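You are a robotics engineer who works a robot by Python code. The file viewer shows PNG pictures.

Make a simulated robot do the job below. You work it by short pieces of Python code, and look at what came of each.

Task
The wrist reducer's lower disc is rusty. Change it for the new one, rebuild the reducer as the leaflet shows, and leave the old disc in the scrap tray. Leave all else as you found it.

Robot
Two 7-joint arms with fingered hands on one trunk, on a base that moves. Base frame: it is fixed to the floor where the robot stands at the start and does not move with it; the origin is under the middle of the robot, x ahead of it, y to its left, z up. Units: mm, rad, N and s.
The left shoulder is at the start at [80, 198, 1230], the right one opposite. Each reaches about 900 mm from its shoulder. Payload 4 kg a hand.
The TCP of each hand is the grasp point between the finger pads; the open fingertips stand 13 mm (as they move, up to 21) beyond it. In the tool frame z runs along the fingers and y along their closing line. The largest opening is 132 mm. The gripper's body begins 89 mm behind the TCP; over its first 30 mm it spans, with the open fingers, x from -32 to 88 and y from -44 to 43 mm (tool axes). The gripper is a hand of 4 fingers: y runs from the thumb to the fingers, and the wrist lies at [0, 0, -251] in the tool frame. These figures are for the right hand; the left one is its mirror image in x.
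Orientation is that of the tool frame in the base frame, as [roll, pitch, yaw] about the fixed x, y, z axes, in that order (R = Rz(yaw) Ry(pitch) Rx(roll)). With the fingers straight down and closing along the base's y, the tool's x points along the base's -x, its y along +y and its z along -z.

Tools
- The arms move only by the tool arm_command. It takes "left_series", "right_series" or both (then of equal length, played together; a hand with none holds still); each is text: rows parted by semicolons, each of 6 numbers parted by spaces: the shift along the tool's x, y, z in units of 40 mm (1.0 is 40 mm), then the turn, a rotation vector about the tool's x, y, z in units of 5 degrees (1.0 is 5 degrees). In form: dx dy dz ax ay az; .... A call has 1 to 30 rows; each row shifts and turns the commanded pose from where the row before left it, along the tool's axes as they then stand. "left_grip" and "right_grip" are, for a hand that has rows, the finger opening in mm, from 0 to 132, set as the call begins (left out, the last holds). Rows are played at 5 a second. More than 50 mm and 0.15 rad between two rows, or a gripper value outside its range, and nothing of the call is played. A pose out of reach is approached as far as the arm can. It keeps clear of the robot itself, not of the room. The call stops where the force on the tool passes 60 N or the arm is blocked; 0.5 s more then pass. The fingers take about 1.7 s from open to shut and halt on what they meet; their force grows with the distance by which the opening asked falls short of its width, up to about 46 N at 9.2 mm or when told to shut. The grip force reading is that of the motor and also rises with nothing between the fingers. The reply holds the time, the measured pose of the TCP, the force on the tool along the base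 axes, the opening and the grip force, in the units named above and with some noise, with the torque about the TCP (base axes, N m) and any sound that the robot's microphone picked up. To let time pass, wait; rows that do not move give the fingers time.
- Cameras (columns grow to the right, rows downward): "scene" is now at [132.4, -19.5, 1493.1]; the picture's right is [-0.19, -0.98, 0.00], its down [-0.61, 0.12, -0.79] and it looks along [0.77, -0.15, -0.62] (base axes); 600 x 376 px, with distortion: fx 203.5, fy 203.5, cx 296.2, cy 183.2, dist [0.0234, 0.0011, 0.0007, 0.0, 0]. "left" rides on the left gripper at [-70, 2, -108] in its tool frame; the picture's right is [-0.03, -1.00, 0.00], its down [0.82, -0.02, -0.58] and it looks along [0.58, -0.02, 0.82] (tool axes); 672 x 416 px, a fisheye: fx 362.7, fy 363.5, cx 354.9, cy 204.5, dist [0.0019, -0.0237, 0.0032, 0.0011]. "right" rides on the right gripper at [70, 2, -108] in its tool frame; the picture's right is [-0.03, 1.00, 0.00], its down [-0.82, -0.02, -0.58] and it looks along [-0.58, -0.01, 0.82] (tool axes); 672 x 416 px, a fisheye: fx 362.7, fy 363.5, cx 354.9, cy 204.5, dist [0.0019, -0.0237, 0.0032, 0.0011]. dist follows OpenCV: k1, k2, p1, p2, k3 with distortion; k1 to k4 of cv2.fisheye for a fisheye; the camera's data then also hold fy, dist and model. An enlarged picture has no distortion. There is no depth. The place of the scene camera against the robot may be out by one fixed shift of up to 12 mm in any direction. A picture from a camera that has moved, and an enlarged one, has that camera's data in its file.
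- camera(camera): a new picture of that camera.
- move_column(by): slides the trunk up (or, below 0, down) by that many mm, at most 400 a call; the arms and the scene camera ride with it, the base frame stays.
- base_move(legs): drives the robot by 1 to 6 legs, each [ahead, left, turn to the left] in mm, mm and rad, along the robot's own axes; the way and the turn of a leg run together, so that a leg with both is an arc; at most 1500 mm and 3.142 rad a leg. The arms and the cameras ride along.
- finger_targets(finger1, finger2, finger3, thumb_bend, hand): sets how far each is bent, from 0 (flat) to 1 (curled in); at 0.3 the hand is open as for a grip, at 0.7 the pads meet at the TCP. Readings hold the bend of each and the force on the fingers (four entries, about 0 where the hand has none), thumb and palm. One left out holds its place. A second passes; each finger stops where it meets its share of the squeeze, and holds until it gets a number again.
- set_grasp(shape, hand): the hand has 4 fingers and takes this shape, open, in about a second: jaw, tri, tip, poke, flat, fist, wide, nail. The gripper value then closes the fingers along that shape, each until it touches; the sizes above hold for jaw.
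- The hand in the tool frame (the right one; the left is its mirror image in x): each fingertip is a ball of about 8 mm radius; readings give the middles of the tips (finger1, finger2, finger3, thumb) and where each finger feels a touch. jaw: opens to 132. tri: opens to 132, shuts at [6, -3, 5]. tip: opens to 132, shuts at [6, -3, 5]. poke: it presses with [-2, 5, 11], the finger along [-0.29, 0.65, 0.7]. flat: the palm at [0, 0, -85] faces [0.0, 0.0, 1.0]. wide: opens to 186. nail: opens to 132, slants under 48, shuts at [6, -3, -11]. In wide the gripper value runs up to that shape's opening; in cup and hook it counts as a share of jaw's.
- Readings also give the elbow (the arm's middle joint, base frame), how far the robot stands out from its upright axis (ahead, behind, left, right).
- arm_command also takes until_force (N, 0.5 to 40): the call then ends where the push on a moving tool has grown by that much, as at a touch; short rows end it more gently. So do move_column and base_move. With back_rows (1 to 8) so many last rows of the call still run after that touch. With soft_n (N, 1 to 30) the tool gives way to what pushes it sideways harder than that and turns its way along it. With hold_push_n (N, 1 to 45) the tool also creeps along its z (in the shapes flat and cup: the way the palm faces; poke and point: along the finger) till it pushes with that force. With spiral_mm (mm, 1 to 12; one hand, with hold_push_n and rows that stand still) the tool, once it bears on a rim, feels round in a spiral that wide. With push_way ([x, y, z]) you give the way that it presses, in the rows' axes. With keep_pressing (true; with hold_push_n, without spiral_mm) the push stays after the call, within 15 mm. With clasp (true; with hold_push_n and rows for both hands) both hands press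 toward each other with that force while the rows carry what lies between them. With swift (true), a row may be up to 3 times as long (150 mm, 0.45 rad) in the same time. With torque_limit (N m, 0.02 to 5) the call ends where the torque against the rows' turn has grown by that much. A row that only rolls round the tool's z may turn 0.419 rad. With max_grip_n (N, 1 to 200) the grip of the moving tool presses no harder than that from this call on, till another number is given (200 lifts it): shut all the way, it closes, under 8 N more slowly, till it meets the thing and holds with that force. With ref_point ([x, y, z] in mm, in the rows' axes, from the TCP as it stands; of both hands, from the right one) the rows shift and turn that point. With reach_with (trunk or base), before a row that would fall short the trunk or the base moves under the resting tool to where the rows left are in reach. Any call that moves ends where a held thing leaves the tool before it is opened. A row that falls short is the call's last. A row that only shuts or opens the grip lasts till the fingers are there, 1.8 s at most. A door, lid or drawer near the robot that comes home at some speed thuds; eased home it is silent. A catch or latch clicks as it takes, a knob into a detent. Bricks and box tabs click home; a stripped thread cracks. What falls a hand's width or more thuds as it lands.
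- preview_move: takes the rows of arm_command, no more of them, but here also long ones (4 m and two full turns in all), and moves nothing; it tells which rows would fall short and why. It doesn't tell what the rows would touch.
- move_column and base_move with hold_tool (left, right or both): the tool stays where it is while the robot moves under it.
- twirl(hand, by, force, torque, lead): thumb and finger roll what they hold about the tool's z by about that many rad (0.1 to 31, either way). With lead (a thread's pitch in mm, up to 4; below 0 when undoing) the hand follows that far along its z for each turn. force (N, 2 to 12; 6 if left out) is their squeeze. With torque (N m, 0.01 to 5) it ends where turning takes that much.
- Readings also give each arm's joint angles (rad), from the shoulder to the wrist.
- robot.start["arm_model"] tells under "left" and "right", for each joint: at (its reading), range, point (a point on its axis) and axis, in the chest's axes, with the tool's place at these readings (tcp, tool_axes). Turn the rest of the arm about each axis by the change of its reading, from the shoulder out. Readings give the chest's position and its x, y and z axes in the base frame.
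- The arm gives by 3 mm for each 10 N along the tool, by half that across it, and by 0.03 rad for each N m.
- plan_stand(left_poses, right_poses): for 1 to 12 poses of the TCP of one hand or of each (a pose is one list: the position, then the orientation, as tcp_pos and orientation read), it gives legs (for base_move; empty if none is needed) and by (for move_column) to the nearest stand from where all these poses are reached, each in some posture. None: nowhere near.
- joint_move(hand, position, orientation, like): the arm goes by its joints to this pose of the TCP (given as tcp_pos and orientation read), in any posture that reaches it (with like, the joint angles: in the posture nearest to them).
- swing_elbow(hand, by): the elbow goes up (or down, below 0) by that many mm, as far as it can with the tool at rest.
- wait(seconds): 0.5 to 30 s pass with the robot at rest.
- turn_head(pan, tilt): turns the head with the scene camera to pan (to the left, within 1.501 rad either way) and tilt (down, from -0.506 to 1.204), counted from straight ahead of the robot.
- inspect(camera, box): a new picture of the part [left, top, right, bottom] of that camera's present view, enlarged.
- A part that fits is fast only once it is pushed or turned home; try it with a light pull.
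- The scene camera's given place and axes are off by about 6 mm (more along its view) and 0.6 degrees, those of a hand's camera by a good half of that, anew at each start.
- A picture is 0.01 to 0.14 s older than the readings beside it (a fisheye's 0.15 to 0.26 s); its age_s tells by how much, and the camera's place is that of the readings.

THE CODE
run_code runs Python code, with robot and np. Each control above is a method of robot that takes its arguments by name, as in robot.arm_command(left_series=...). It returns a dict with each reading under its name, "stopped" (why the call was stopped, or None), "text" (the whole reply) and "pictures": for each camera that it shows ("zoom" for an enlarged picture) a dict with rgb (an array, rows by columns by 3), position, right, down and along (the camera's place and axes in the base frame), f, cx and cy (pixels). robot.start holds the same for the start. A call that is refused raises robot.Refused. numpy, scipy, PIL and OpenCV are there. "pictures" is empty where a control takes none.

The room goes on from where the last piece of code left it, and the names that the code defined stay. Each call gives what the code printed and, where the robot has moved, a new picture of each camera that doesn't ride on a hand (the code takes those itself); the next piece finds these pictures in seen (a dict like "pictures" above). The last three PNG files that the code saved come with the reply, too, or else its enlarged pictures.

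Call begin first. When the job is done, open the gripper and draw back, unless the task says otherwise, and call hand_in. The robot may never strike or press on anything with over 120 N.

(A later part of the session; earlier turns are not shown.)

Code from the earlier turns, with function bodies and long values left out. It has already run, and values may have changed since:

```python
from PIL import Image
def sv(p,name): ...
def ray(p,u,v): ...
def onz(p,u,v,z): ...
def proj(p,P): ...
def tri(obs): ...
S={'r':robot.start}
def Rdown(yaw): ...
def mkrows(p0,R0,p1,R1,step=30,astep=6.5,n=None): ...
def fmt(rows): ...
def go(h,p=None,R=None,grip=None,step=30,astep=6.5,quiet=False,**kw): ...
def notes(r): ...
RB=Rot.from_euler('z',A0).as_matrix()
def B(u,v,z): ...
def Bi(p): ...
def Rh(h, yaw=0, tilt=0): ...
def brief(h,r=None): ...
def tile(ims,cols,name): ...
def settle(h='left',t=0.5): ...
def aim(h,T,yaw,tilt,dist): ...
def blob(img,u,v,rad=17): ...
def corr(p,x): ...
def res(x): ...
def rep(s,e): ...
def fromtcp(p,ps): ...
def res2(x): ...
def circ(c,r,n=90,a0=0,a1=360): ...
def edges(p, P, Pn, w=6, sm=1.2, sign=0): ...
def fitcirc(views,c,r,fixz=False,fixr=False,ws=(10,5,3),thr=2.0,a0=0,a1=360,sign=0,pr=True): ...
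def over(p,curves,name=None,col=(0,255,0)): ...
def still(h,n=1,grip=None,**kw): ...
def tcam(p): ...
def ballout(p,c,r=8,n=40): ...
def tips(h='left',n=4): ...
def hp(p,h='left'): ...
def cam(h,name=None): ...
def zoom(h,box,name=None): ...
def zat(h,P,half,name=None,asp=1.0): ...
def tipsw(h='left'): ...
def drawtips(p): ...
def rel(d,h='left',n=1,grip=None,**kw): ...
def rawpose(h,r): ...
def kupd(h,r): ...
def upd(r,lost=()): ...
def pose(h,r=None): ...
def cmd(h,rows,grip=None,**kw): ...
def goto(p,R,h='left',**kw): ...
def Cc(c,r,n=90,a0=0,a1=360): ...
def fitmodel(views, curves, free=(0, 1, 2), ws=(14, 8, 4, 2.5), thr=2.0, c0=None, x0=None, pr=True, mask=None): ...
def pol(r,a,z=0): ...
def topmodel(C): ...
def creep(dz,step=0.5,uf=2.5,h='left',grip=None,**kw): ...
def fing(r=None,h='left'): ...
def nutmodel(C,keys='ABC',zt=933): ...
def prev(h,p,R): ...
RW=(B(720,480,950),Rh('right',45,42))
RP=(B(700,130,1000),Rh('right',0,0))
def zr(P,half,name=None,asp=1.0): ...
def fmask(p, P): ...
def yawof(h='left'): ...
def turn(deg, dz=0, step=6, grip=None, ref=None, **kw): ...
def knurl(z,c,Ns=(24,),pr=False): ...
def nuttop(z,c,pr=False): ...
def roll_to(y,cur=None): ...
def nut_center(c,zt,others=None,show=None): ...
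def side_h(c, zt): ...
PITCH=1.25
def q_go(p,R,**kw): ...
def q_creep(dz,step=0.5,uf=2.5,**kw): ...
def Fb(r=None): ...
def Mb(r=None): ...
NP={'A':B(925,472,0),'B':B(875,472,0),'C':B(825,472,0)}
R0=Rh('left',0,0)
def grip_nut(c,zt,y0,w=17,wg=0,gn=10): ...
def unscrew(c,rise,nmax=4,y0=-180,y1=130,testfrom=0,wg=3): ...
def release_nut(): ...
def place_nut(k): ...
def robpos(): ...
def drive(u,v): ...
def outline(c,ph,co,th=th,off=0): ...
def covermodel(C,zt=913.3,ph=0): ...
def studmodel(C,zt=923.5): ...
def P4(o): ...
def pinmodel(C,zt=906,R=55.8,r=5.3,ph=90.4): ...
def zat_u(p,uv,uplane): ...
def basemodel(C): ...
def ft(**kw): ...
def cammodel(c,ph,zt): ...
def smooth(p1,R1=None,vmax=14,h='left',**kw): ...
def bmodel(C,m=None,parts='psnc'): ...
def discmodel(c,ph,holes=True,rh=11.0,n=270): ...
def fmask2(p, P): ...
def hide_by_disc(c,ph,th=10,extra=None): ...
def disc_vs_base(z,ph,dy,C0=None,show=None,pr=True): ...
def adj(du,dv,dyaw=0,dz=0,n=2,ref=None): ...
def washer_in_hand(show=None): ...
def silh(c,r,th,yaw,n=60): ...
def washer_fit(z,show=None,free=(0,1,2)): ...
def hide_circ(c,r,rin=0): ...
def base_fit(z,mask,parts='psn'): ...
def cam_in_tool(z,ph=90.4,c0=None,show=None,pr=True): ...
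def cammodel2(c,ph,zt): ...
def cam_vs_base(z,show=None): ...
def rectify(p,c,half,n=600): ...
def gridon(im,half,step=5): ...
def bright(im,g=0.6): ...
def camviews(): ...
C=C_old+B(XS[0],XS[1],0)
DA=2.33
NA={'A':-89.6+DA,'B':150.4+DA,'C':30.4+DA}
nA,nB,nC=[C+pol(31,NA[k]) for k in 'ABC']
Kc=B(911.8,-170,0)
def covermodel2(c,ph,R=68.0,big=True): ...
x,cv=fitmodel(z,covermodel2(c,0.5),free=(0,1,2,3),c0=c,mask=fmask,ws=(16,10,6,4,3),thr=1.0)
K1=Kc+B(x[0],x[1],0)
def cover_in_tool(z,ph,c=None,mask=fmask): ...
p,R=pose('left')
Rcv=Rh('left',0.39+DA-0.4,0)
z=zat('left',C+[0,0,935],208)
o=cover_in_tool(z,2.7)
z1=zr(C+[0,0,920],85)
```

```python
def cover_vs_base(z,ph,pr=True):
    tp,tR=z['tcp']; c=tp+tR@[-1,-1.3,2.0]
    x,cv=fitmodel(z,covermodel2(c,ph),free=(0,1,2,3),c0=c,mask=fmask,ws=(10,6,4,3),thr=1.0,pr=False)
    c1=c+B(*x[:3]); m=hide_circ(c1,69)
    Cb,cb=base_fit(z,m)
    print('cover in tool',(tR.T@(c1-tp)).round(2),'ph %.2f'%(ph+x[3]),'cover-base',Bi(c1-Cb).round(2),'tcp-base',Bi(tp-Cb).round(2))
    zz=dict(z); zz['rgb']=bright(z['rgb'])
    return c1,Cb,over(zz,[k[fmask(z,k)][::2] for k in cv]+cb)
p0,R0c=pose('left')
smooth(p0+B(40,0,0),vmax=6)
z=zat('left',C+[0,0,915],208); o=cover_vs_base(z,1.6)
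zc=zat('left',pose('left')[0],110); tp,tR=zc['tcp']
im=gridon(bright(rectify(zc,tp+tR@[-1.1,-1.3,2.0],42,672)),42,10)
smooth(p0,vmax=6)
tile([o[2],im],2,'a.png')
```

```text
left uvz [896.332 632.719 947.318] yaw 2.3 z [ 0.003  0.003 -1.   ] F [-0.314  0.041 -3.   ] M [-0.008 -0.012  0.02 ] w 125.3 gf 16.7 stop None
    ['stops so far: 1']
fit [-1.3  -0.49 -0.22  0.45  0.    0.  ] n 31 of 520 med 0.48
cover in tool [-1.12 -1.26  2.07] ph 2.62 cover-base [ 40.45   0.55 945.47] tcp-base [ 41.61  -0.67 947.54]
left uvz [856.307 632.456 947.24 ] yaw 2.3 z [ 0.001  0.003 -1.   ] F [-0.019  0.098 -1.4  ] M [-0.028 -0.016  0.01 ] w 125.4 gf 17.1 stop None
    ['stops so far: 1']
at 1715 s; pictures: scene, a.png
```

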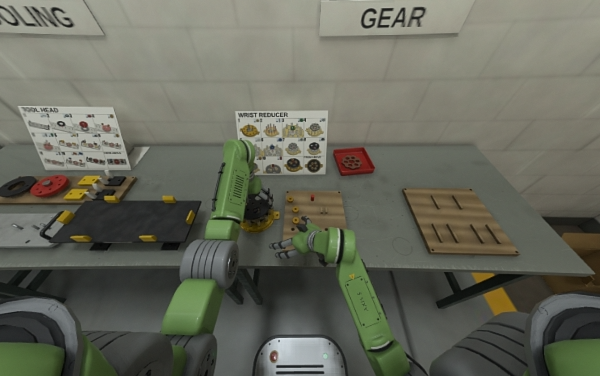

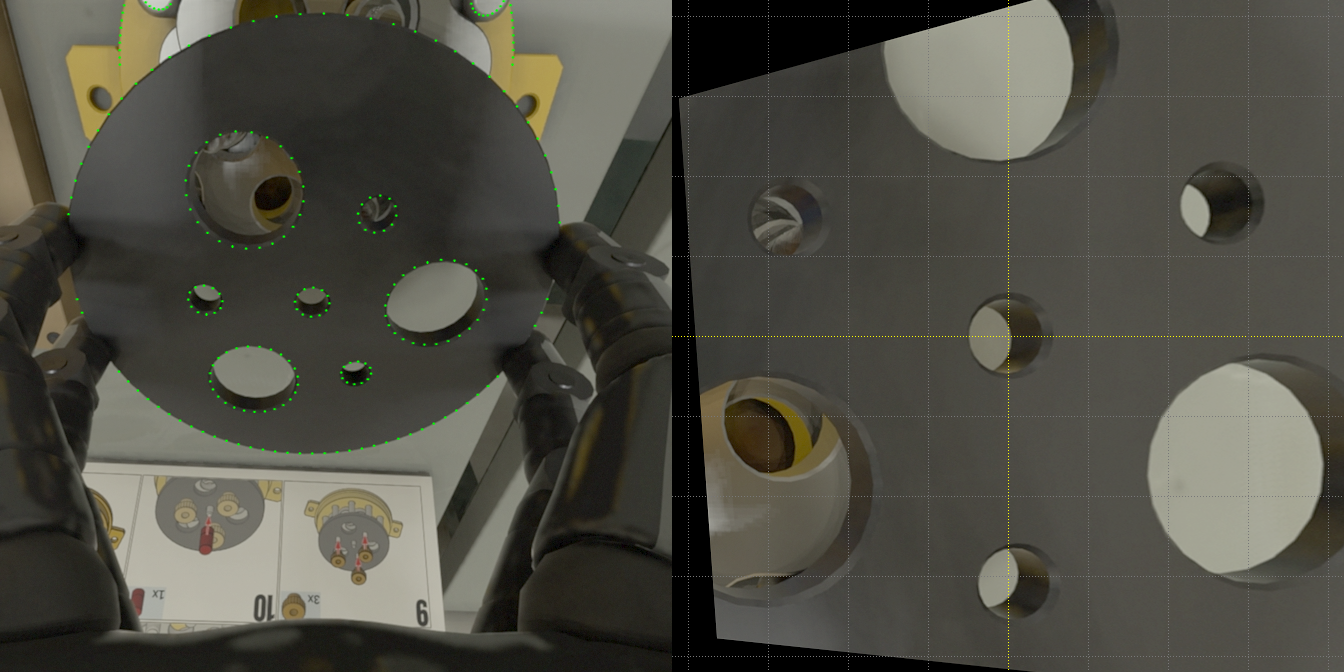

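```python
adj(0.7,-0.2,0.7)
r=creep(-9,0.6,3.0); settle(); brief('left')
def side_cover(show=None):
    z1=zr(C+[0,0,925],50); tp,tR=pose('left'); c=tp+tR@[-0.9,-1.4,2.0]
    nomask=lambda p,P: np.ones(len(P),bool)
    # studs + shaft: side silhouettes
    o=z1['position']; M=[]
    for q,r_,za,zb in [(C,4.0,906,921),(nA,7,900.5,904),(nB,7,900.5,904)]:
        d=(q-o)*[1,1,0]; d/=np.linalg.norm(d); n=np.cross(d,[0,0,1])
        for s in(-1,1):
            P=np.array([q*[1,1,0]+n*s*r_+[0,0,zz] for zz in np.linspace(za,zb,14)]); M.append((P,P+n*s*0.5))
    im=over(dict(z1,rgb=bright(z1['rgb'])),[m[0] for m in M]+[k[0][::2] for k in covermodel2(c,2.7)[1:5]])
    return z1,im
z1,im=side_cover()
tile([bright(z1['rgb'][::-1,::-1]),im[::-1,::-1]],2,'a.png')
```

```text
left uvz [857.449 632.333 938.662] yaw 3.1 z [ 0.     0.002 -1.   ] F [-0.062 -0.725 -2.6  ] M [ 0.027 -0.035  0.   ] w 125.3 gf 17.4 stop None
    ['stops so far: 1']
left uvz [857.449 632.333 938.662] yaw 3.1 z [ 0.     0.002 -1.   ] F [ 0.74 -1.18 -2.4 ] M [ 0.012 -0.008 -0.04 ] w 125.3 gf 16.9 stop None
    ['stops so far: 1']
at 1721 s; pictures: scene, a.png
```

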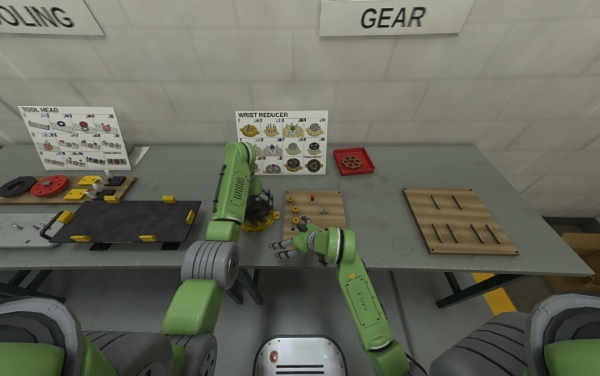

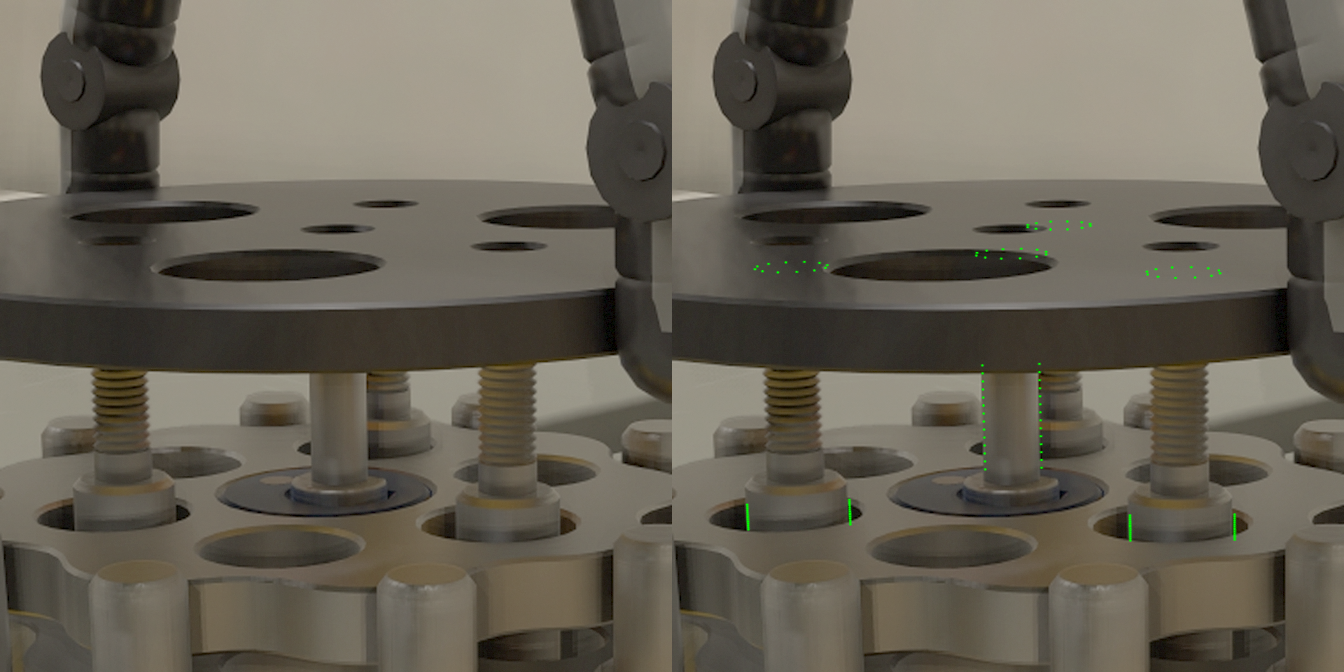

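```python
for i in range(12):
    r=q_creep(-2.0,0.4,3.0); settle(); f=np.mean([Fb(settle()) for k in range(1)],0)
    print(Bi(pose('left')[0]).round(2),f.round(2),Mb().round(2),S['r']['left_finger forces'],bool(r['stopped']))
    if r['stopped'] or f[2]>-0.5 or np.hypot(*f[:2])>2.5: break
z=zat('left',pose('left')[0],110); z1=zr(C+[0,0,920],50)
tile([bright(z1['rgb'][::-1,::-1]),bright(z['rgb'])],2,'a.png')
```

```text
[857.39 632.52 936.97] [ 0.14 -0.18 -3.  ] [ 0.01 -0.03  0.01] [15.2, 16.7, 20.5, 0.0, 11.6, 0.0] False
[857.21 632.82 935.23] [-0.44 -0.9  -2.7 ] [-0.02 -0.04  0.  ] [15.2, 16.7, 20.6, 0.1, 11.6, 0.0] False
[857.19 632.69 933.32] [-0.08  0.39 -2.6 ] [-0.    0.02 -0.01] [15.2, 16.7, 20.7, 0.1, 11.6, 0.0] False
[857.29 632.84 931.34] [ 0.55 -0.71 -2.8 ] [-0.04  0.02  0.02] [15.2, 16.5, 20.6, 0.0, 11.6, 0.1] False
[857.19 632.87 929.22] [ 0.98  0.7  -2.6 ] [-0.01 -0.    0.02] [15.3, 16.6, 20.7, 0.0, 11.6, 0.0] False
[857.3  632.94 927.16] [ 0.9   0.07 -3.2 ] [ 0.   -0.01  0.02] [15.2, 16.5, 20.5, 0.0, 11.7, 0.1] False
[857.5  632.84 924.94] [ 0.39  0.59 -3.4 ] [0.02 0.05 0.04] [15.1, 16.7, 20.5, 0.1, 11.7, 0.0] False
[857.59 632.6  922.95] [ 0.53  0.41 -2.8 ] [-0.05  0.01  0.02] [15.4, 16.5, 20.3, 0.1, 11.4, 0.0] False
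[857.34 632.71 920.9 ] [ 0.8  -1.47 -2.3 ] [0.01 0.04 0.01] [16.6, 17.0, 21.0, 0.0, 12.0, 0.0] False
[857.14 632.67 918.7 ] [-0.36 -1.29 -2.7 ] [-0.01  0.03  0.02] [15.3, 16.8, 20.7, 0.1, 11.8, 0.0] False
[857.2  632.6  917.11] [ 0.55 -0.71 -2.2 ] [-0.01 -0.   -0.03] [15.8, 16.8, 20.8, 0.1, 12.3, 0.0] False
[857.29 632.71 915.13] [-0.94  0.12 -2.  ] [0.03 0.01 0.  ] [16.1, 16.5, 20.9, 0.1, 12.0, 0.1] False
at 1749 s; pictures: scene, a.png
```

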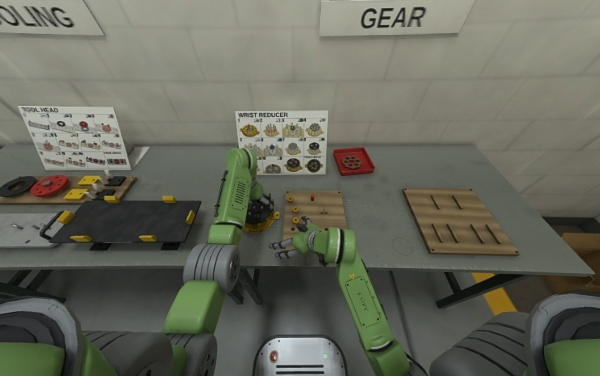

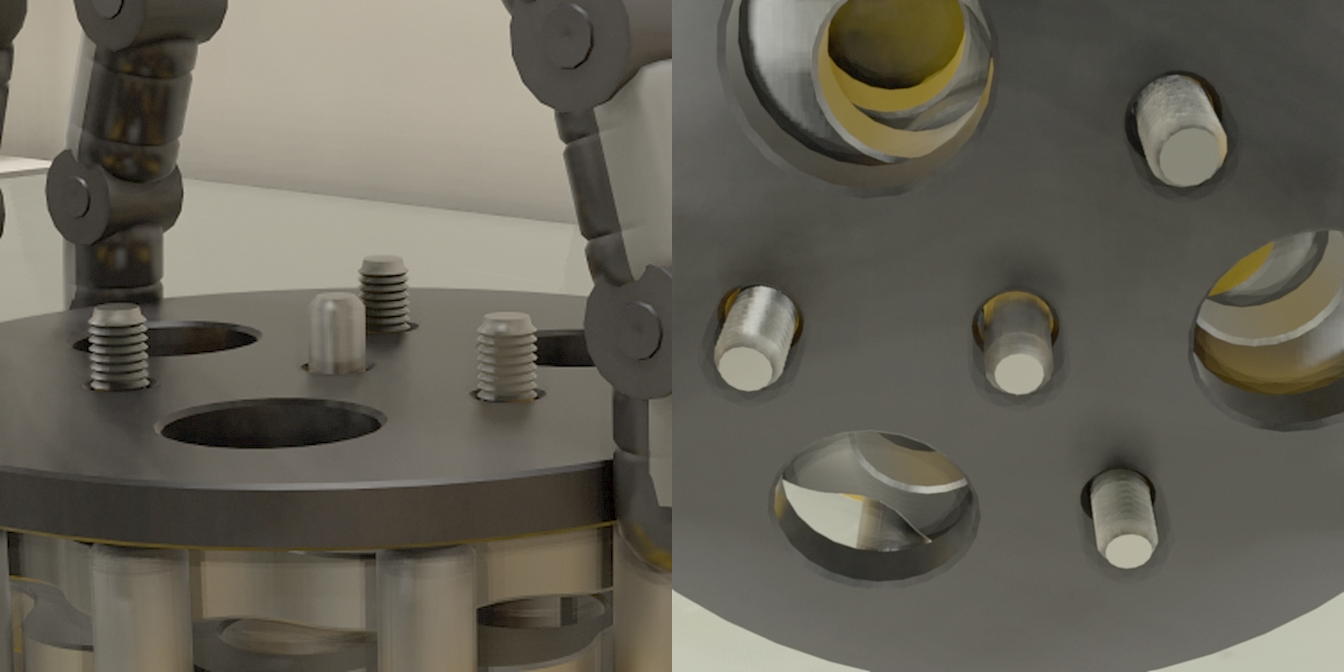

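```python
for i in range(8):
    r=q_creep(-0.6,0.3,4.0); settle(); f=Fb()
    print(Bi(pose('left')[0]).round(2),f.round(2),Mb().round(2),S['r']['left_finger forces'],bool(r['stopped']))
    if r['stopped'] or f[2]>1.0: break
still('left',4,146); settle(); brief('left'); fing()
creep(36,2,4.0); settle()
z=zat('left',C+[0,0,913],208); z1=zr(C+[0,0,905],80)
o=cover_in_tool(z,2.7,C+[0,0,913.3])
tile([bright(z1['rgb'][::-1,::-1]),o[2]],2,'a.png')
```

```text
[857.38 632.81 914.56] [ 0.31 -0.55 -1.3 ] [0.01 0.   0.03] [16.1, 16.5, 20.9, 0.0, 11.8, 0.1] False
[857.38 632.81 913.96] [-0.77 -0.25 -1.  ] [0.03 0.03 0.02] [15.4, 16.8, 20.3, 0.0, 12.0, 0.0] False
[857.41 632.6  913.43] [-0.53 -0.92  2.6 ] [0.06 0.04 0.02] [15.3, 16.7, 20.1, 0.0, 12.0, 0.0] False
left uvz [857.411 632.598 913.432] yaw 3.2 z [-0.002  0.001 -1.   ] F [-0.098 -0.019 -0.2  ] M [-0.002 -0.041 -0.04 ] w 145.7 gf 0.0 stop None
    ['stops so far: 1']
  tips [[-18.4, 81.5, 1.4], [17.5, 80.0, 2.3], [18.8, -80.9, 1.5], [-17.6, -80.3, 0.7]] ff [0.0, 0.1, 0.0, 0.1, 0.0, 0.0] []
left uvz [857.638 632.619 949.355] yaw 3.2 z [-0.002  0.001 -1.   ] F [ 0.06   0.215 -1.   ] M [-0.004  0.02   0.01 ] w 145.7 gf 0.2 stop None
    ['stops so far: 1']
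fit [ 0.51  0.15 -0.73  0.32  0.    0.  ] n 385 of 426 med 0.56
cover in tool [-1.09 -1.32 36.65] ph 3.02 bench [856.525 634.027 912.566]
at 1760 s; pictures: scene, a.png
```

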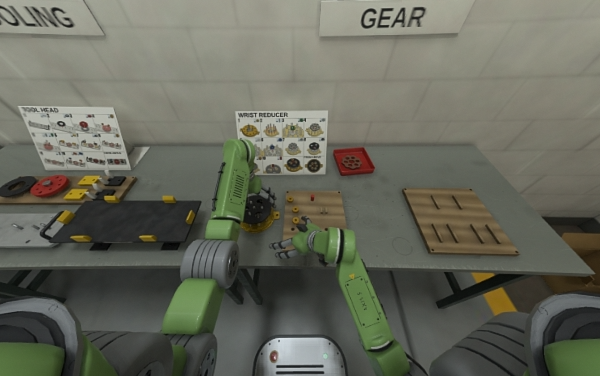

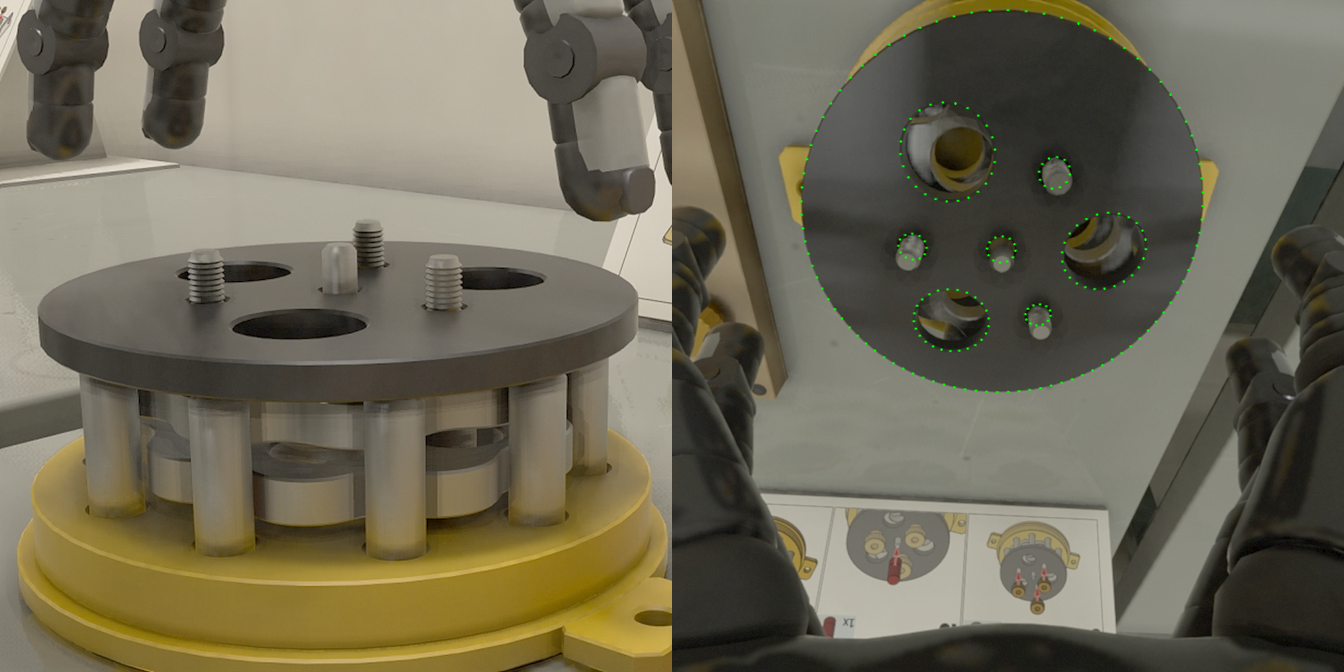

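```python
p,R=pose('left'); goto(p+[0,0,20],R)
upd(robot.set_grasp(shape='jaw',hand='left')); still('left',3,17,max_grip_n=10)
goto(C+B(15,0,950),R0)
z=zat('left',C+[0,0,920],120)
xs,cv=fitmodel(z,studmodel(C,923.8),free=(0,1,2,3),c0=C,mask=fmask,ws=(10,6,4,3),thr=1.2)
im=over(dict(z,rgb=bright(z['rgb'])),cv)
r=go('right',RP[0]+B(0,10,0),RP[1],step=14,astep=3.5)
print({k:Bi(v) for k,v in NP.items()})
goto(C+B(15,0,965),R0)
cN=NP['C']*[1,1,0]
goto(cN+[0,0,965],R0); goto(cN+[0,0,915],R0); S['yaw']=0
x=nut_center(cN,888.3,show='b.png')
tile([im,np.array(Image.open('b.png'))],2,'a.png')
```

```text
left uvz [857.617 632.611 969.323] yaw 3.2 z [-0.002  0.001 -1.   ] F [-0.117  0.079 -0.9  ] M [0.018 0.014 0.   ] w 145.7 gf 0.1 stop None
    ['stops so far: 1']
left uvz [871.252 633.207 950.471] yaw -0.1 z [-0. -0. -1.] F [ 0.843 -0.141  0.7  ] M [ 0.014 -0.018 -0.01 ] w 16.5 gf 0.1 stop None
    ['stops so far: 1']
fit [-0.66  0.67  1.87 -0.12  0.    0.  ] n 56 of 96 med 0.38
right uvz [701.419 140.755 997.748] yaw 0.1 z [ 0.003 -0.001 -1.   ] F [-0.019  0.098 -0.1  ] M [-0.028 -0.016  0.01 ] w 131.8 gf 0.0 stop None
    ['stops so far: 1']
{'A': array([921.5, 495.5,   0. ]), 'B': array([868.553, 470.523,   0.   ]), 'C': array([817.424, 467.606,   0.   ])}
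left uvz [871.122 633.446 964.634] yaw -0.0 z [ 0. -0. -1.] F [0.218 0.45  0.   ] M [0.024 0.035 0.03 ] w 16.5 gf 0.1 stop None
    ['stops so far: 1']
left uvz [817.595 467.504 965.279] yaw -0.1 z [ 0.002 -0.001 -1.   ] F [ 0.098  0.019 -0.7  ] M [0.006 0.022 0.   ] w 16.5 gf 0.1 stop None
    ['stops so far: 1']
left uvz [818.581 468.992 914.739] yaw -0.1 z [-0.    -0.002 -1.   ] F [-0.646  0.179 -0.1  ] M [ 0.021 -0.057 -0.01 ] w 16.5 gf 0.1 stop None
    ['stops so far: 1']
fit [-0.77 -0.64  0.37  0.    0.    0.  ] n 135 of 180 med 1.33
at 1777 s; pictures: scene, b.png, a.png
```

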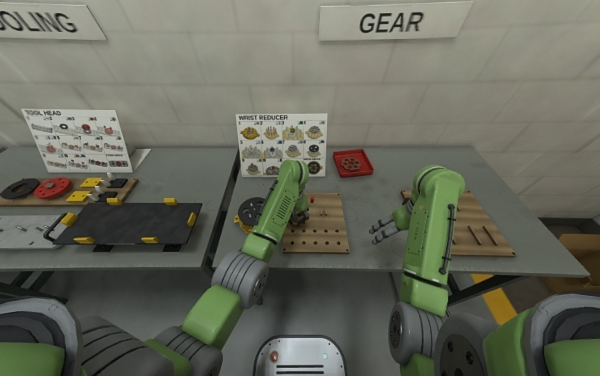

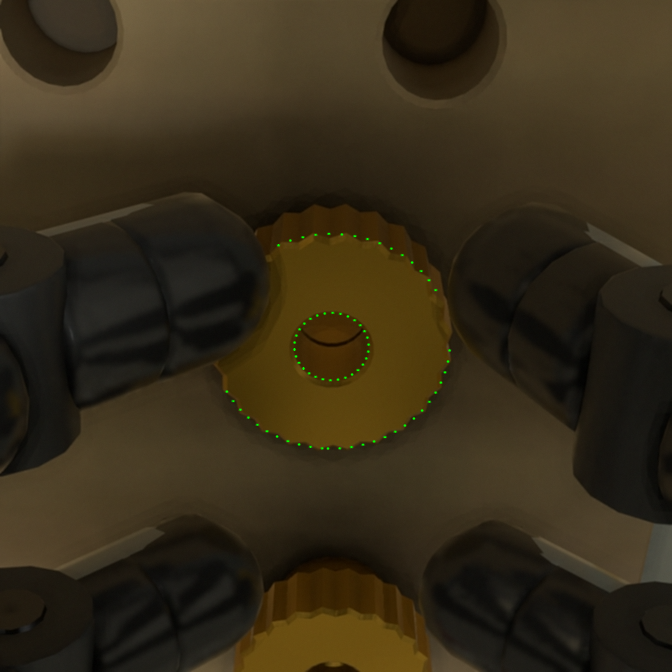

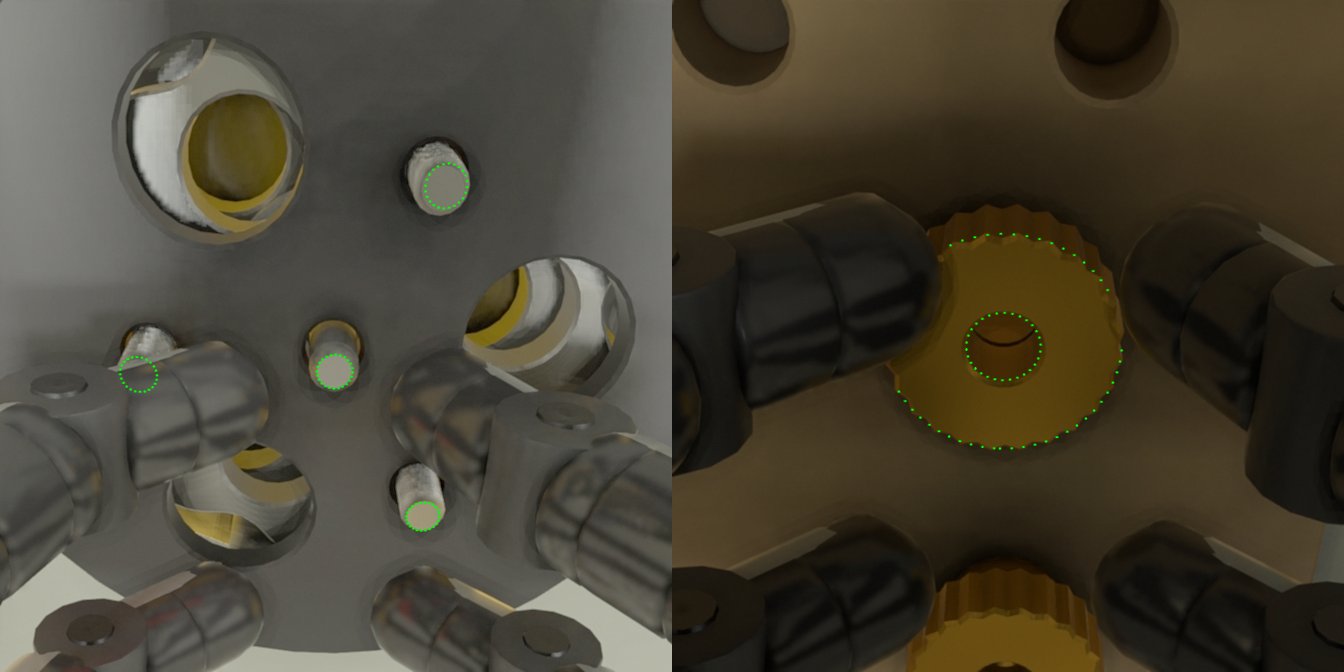

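```python
def nut_in_tool(show=None):
    tp,tR=pose('left'); z=zat('left',tp,90); tp,tR=z['tcp']; c=tp+tR@[0,0,1.5]
    x,cv=fitmodel(z,[Cc(c,4.3,60),Cc(c,13.7,120)],free=(0,1,2),mask=fmask,ws=(20,12,6,4),pr=False)
    t=tR.T@(c+B(*x[:3])-tp); print('nut in tool',t.round(2))
    return t,over(dict(z,rgb=bright(z['rgb'])),[k[fmask(z,k)][::2] for k in cv],show)
grip_nut(cN,888.3,0,wg=3); brief('left'); fing()
q_creep(4,0.5,4); q_creep(12,1,4); settle(); brief('left'); fing()
t,im=nut_in_tool('a.png')
```

```text
fit [-0.85  0.5   0.67  0.    0.    0.  ] n 142 of 180 med 1.52
left uvz [816.256 467.828 890.253] yaw 0.1 z [-0.001  0.    -1.   ] F [ 0.074 -0.902  0.7  ] M [ 0.023 -0.016  0.   ] w 3.2 gf 1.7 stop None
    ['stops so far: 1']
  tips [[-18.2, 7.2, 4.7], [18.0, 7.3, 4.7], [17.8, -7.8, 4.4], [-19.4, -7.1, 4.3]] ff [3.1, 2.2, 2.6, 0.1, 1.2, 0.0] ['left_touch: [[-12.9, 4.9, 3.6], [11.9, 6.1, 4.7], [12.2, -5.3, 4.9], [-12.9, -6.3, 5.1]]']
left uvz [816.074 468.18  906.361] yaw 0.2 z [-0.  0. -1.] F [-0.094  1.001 -1.3  ] M [-0.002  0.01   0.02 ] w 2.5 gf 1.0 stop None
    ['stops so far: 1']
  tips [[-18.3, 7.7, 4.9], [18.0, 7.6, 3.9], [18.3, -7.4, 4.4], [-18.0, -8.2, 5.1]] ff [2.5, 2.1, 2.3, 0.0, 2.1, 0.1] ['left_touch: [[-13.2, 5.5, 5.2], [11.8, 6.0, 4.1], [12.5, -5.1, 4.6], [-12.5, -6.0, 5.1]]']
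nut in tool [-1.13  0.41  0.77]
at 1789 s; pictures: scene, a.png
```

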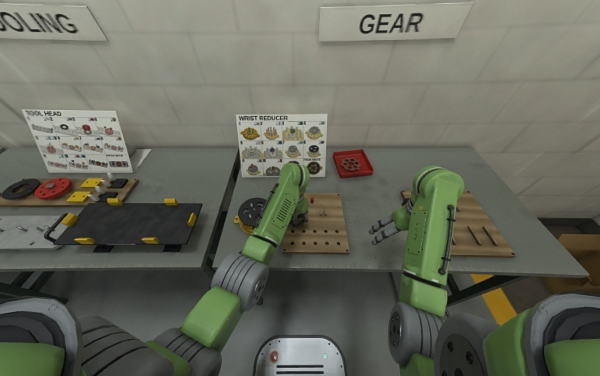

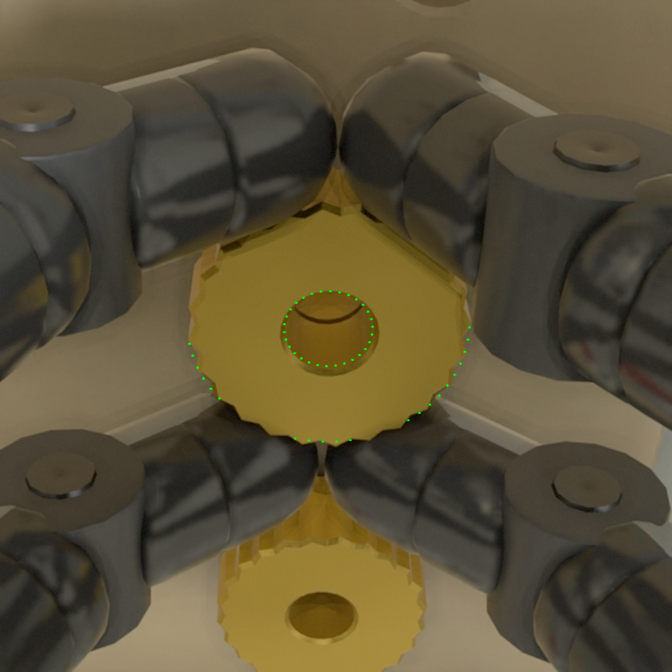

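```python
p,R=pose('left'); smooth(p+[0,0,58],R,vmax=10)
smooth(nC+[0,0,964],R0,vmax=16)
S['yaw']=0; roll_to(125); settle(); brief('left'); fing()
r=go('right',RW[0],RW[1],step=12,astep=3); settle()
smooth(nC+[0,0,949],Rh('left',125,0),vmax=4)
def studs_fit(z,keys='ABC',hide=None):
    M=[Cc(C+[0,0,923.6],2.8,24)]+[Cc(C+pol(31,NA[k],924.1),2.95,24) for k in keys]
    tp,tR=z['tcp']; m=hide_circ(tp-[0,0,8],15)
    x,cv=fitmodel(z,M,free=(0,1,2),c0=C,mask=m,ws=(10,6,4,3),thr=1.2)
    return x,over(dict(z,rgb=bright(z['rgb'])),[k[m(z,k)] for k in cv if m(z,k).any()])
z=zat('left',nC+[0,0,930],170)
xs,im=studs_fit(z)
t,_=nut_in_tool()
z1=zr(nC+[0,0,930],40)
tile([bright(z1['rgb'][::-1,::-1]),im],2,'a.png')
```

```text
left uvz [815.414 468.562 963.957] yaw 0.2 z [-0.     0.001 -1.   ] F [ 0.175 -0.373 -0.7  ] M [-0.004  0.02  -0.01 ] w 2.5 gf 1.1 stop None
    ['stops so far: 1']
left uvz [881.804 650.792 964.622] yaw -0.1 z [-0.001  0.004 -1.   ] F [ 0.254 -0.256  0.6  ] M [-0.004  0.02  -0.02 ] w 2.5 gf 1.2 stop None
    ['stops so far: 1']
left uvz [881.718 650.536 964.603] yaw 124.8 z [ 0.     0.001 -1.   ] F [-0.115  0.589 -0.4  ] M [-0.029 -0.006 -0.02 ] w 2.5 gf 0.8 stop None
    ['stops so far: 1']
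  tips [[-18.3, 7.7, 4.9], [18.0, 7.6, 3.9], [18.3, -7.4, 4.4], [-18.0, -8.2, 5.1]] ff [2.4, 2.1, 2.1, 0.0, 2.0, 0.1] ['left_touch: [[-13.2, 5.7, 4.8], [12.2, 5.8, 4.7], [13.1, -6.1, 3.7], [-11.6, -5.9, 4.4]]']
right uvz [717.18  480.978 953.476] yaw 45.1 z [ 0.468  0.476 -0.744] F [-0.117  0.079  0.3  ] M [-0.043  0.012  0.03 ] w 131.8 gf 0.1 stop None
    ['stops so far: 1']
left uvz [882.294 650.82  948.715] yaw 124.9 z [-0. -0. -1.] F [ 0.646 -0.179  0.4  ] M [-0.004  0.02   0.01 ] w 2.5 gf 0.4 stop None
    ['stops so far: 1']
fit [0.97 0.49 0.17 0.   0.   0.  ] n 30 of 96 med 0.29
nut in tool [-0.64  0.34  1.1 ]
at 1808 s; pictures: scene, a.png
```

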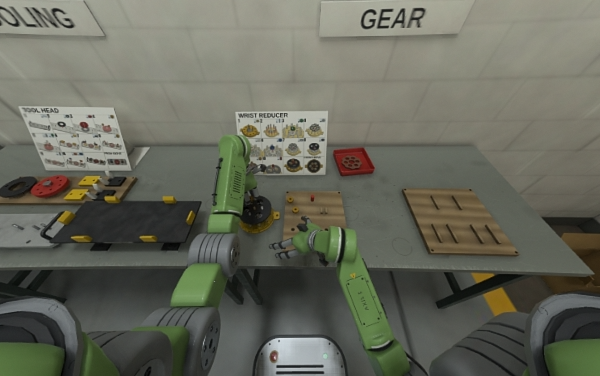

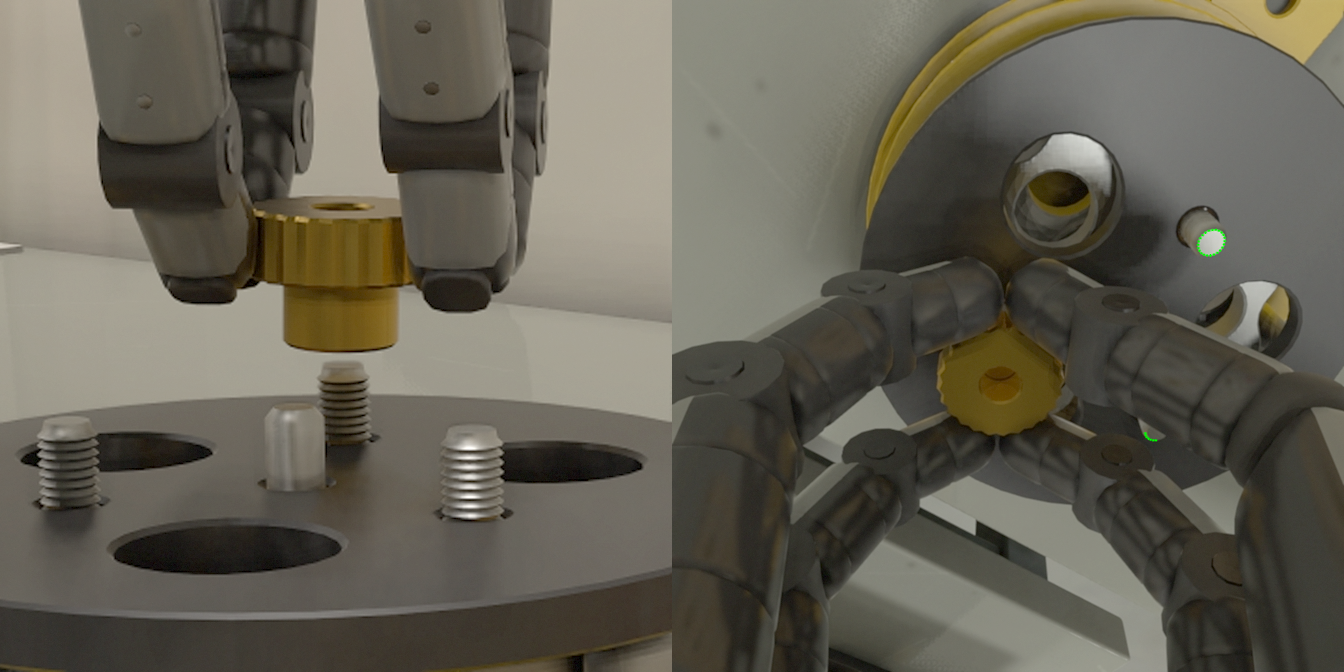

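```python
adj(0.6,-0.1)
for i in range(8):
    r=q_creep(-1.5,0.3,2.0); settle(); f=Fb()
    print(Bi(pose('left')[0]).round(2),f.round(2),S['r']['left_finger forces'],bool(r['stopped']))
    if r['stopped'] or f[2]>1.3 or np.hypot(*f[:2])>2.5: break
t,im=nut_in_tool()
z1=zr(nC+[0,0,930],40)
tile([bright(z1['rgb'][::-1,::-1]),im],2,'a.png')
```

```text
[882.72 650.54 947.05] [ 0.08 -0.39  0.4 ] [2.3, 2.0, 2.0, 0.0, 2.0, 0.0] False
[882.62 650.62 945.52] [ 0.54 -1.73 -0.8 ] [2.5, 2.1, 2.1, 0.0, 1.9, 0.0] False
[882.35 650.62 944.1 ] [-0.26 -0.25 -0.2 ] [2.5, 2.0, 2.3, 0.0, 2.0, 0.0] False
[882.5  650.71 942.58] [-0.08 -1.14  0.2 ] [2.4, 2.0, 2.2, 0.1, 2.2, 0.0] False
[882.27 650.79 941.22] [-0.3  -0.57 -0.6 ] [2.3, 1.9, 2.1, 0.0, 2.3, 0.0] False
[882.14 650.94 939.67] [-1.04  0.1   0.3 ] [1.8, 1.7, 2.3, 0.0, 2.2, 0.1] False
[881.52 651.47 939.29] [-0.02  0.1   0.2 ] [1.9, 1.8, 2.4, 0.0, 2.3, 0.1] True
nut in tool [-0.02 -0.11  1.79]
at 1822 s; pictures: scene, a.png
```

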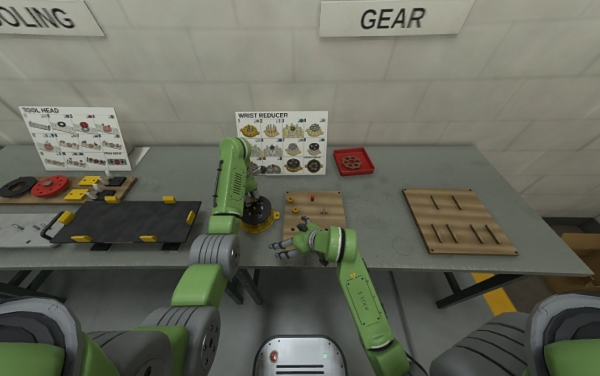

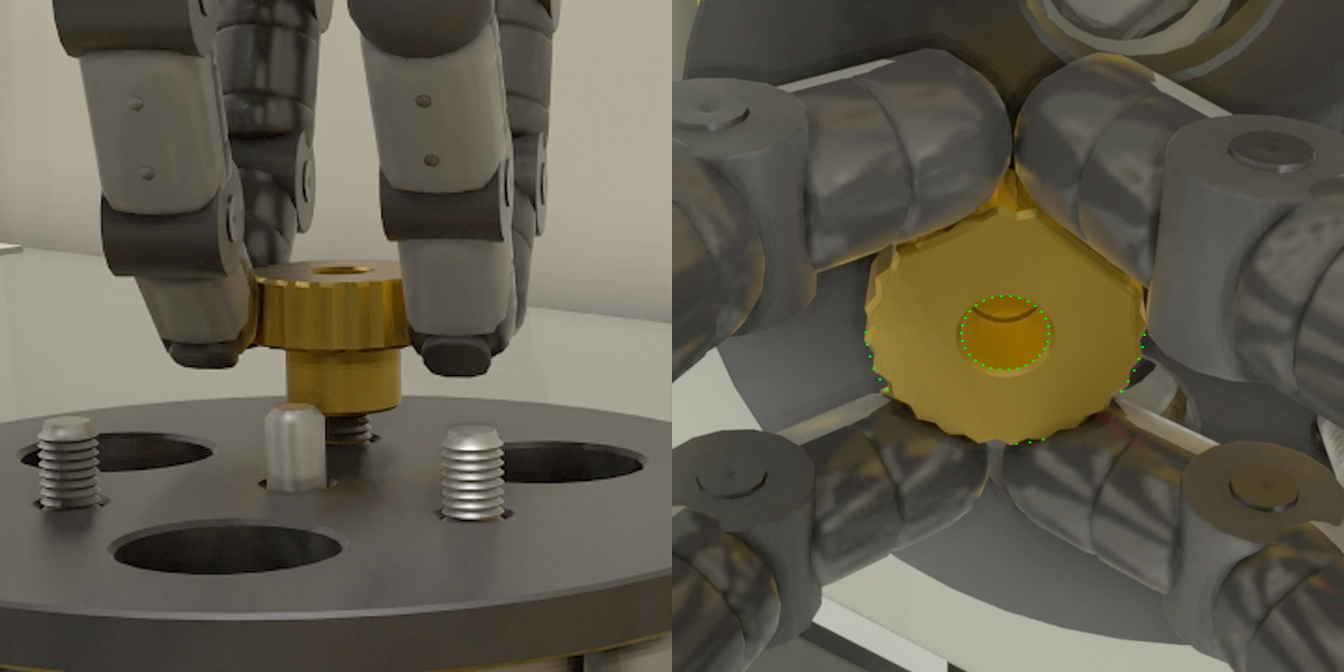

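```python
for i in range(6):
    r=rel((0,0,-0.3)); settle(); f=Fb(); fm=RB.T@np.array(S['r']['left_mean force'])
    print(Bi(pose('left')[0]).round(2),fm.round(2),S['r']['left_finger forces'])
    if fm[2]>1.0: break
def heard(r): return [l for l in r['text'].split('\n') if 'heard' in l or 'sound' in l or 'click' in l or 'crack' in l]
def Fm(): return RB.T@np.array(S['r']['left_mean force'])
for i in range(4):
    r=turn(-80,dz=-PITCH*80/360,step=8,torque_limit=0.25); S['yaw']-=80; settle()
    print(Bi(pose('left')[0]).round(2),'yaw %.0f'%yawof(),Fm().round(2),Mb().round(2),S['r']['left_finger forces'],r['stopped'],heard(r))
    if r['stopped']: break
t,im=nut_in_tool()
z1=zr(nC+[0,0,930],40)
tile([bright(z1['rgb'][::-1,::-1]),im],2,'a.png')
```

```text
[881.52 651.47 938.99] [-0.47  0.32  0.39] [1.8, 1.9, 2.5, 0.0, 2.2, 0.0]
[881.52 651.47 938.69] [-0.59 -0.06  1.36] [1.9, 1.8, 2.4, 0.0, 2.2, 0.1]
[881.47 650.3  939.28] yaw 45 [-0.37  1.99 -0.3 ] [-0.    0.02  0.02] [1.1, 2.2, 2.3, 0.1, 2.4, 0.1] None []
[881.36 650.12 939.56] yaw -35 [-3.29  0.78  0.07] [-0.02  0.01  0.02] [2.1, 1.2, 0.9, 0.0, 3.2, 0.0] None []
[882.46 649.96 939.35] yaw -115 [-1.3   2.29 -0.48] [-0.01  0.01  0.  ] [2.1, 1.9, 0.6, 0.0, 2.1, 0.0] None []
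[882.16 649.76 939.7 ] yaw 165 [-3.93  1.55  0.98] [-0.01  0.04  0.03] [1.1, 4.4, 1.3, 0.1, 0.8, 0.0] None []
nut in tool [-1.1   0.99  1.07]
at 1836 s; pictures: scene, a.png
```

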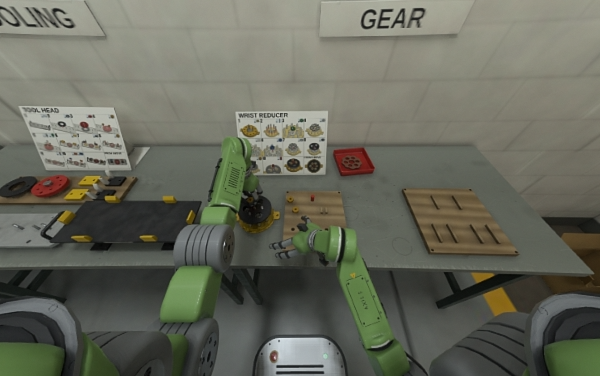

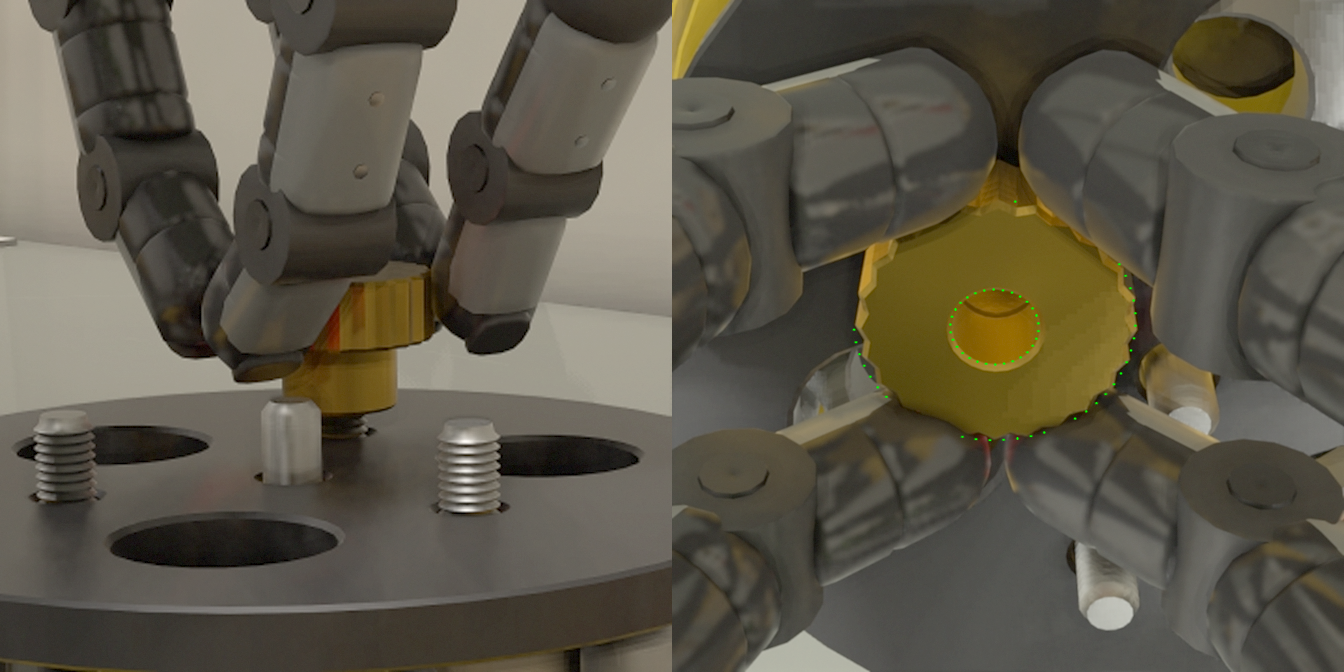

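```python
adj(-0.6,0.3); print(Fm())
r=q_creep(1.8,0.3,2.0); settle(); print('pull',bool(r['stopped']),Fm(),Bi(pose('left')[0]))
still('left',2,17); settle(); fing(); rel((0,0,12),n=3); settle()
def gapview(c,name=None,half=22):
    z1=zr(c+[0,0,922],half); return bright(z1['rgb'][::-1,::-1])
ims=[gapview(nC)]
def screw_stroke(c,zt,y0=125,y1=-200,wg=3,tl=0.2,parts=4):
    grip_nut(c,zt,y0,wg=wg)
    d=(y1-y0)/parts; done=0
    for i in range(parts):
        ya=yawof()
        r=turn(d,dz=PITCH*d/360,step=8,torque_limit=tl); settle()
        dd=(yawof()-ya-d+180)%360-180+d; done+=dd; S['yaw']=y0+done
        print('  ',Bi(pose('left')[0]).round(2),'yaw %.0f'%S['yaw'],Fm().round(2),Mb().round(2),S['r']['left_finger forces'][:5],r['stopped'],heard(r))
        if r['stopped']: return done,True
    return done,False
d,st=screw_stroke(nC,937.2)
ims.append(gapview(nC)); tile(ims,2,'a.png')
```

```text
[-1.779  0.498  1.24 ]
pull False [-0.914  0.086 -1.56 ] [881.635 649.945 941.09 ]
  tips [[-18.0, 15.6, 4.1], [17.9, 17.3, 5.0], [18.0, -17.2, 5.5], [-19.6, -16.4, 4.9]] ff [0.0, 0.1, 0.0, 0.0, 0.0, 0.0] []
fit [-0.08  0.3  -0.96  0.    0.    0.  ] n 153 of 180 med 0.95
   [882.45 651.09 938.74] yaw 43 [-1.08 -1.98 -0.28] [0.   0.   0.04] [1.3, 1.8, 1.0, 0.0, 2.8] None []
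   [883.22 651.09 938.18] yaw -38 [-0.72 -0.19  0.06] [-0.01  0.03  0.02] [1.3, 2.5, 0.9, 0.0, 2.3] None []
   [883.39 650.88 937.9 ] yaw -119 [-1.2  -0.73 -0.09] [-0.01 -0.04  0.03] [1.1, 2.9, 1.3, 0.0, 2.1] None []
   [883.51 651.12 937.79] yaw -200 [-1.2  -0.89  0.18] [-0.02  0.03 -0.03] [0.8, 2.7, 1.4, 0.0, 2.3] None []
at 1864 s; pictures: scene, a.png
```

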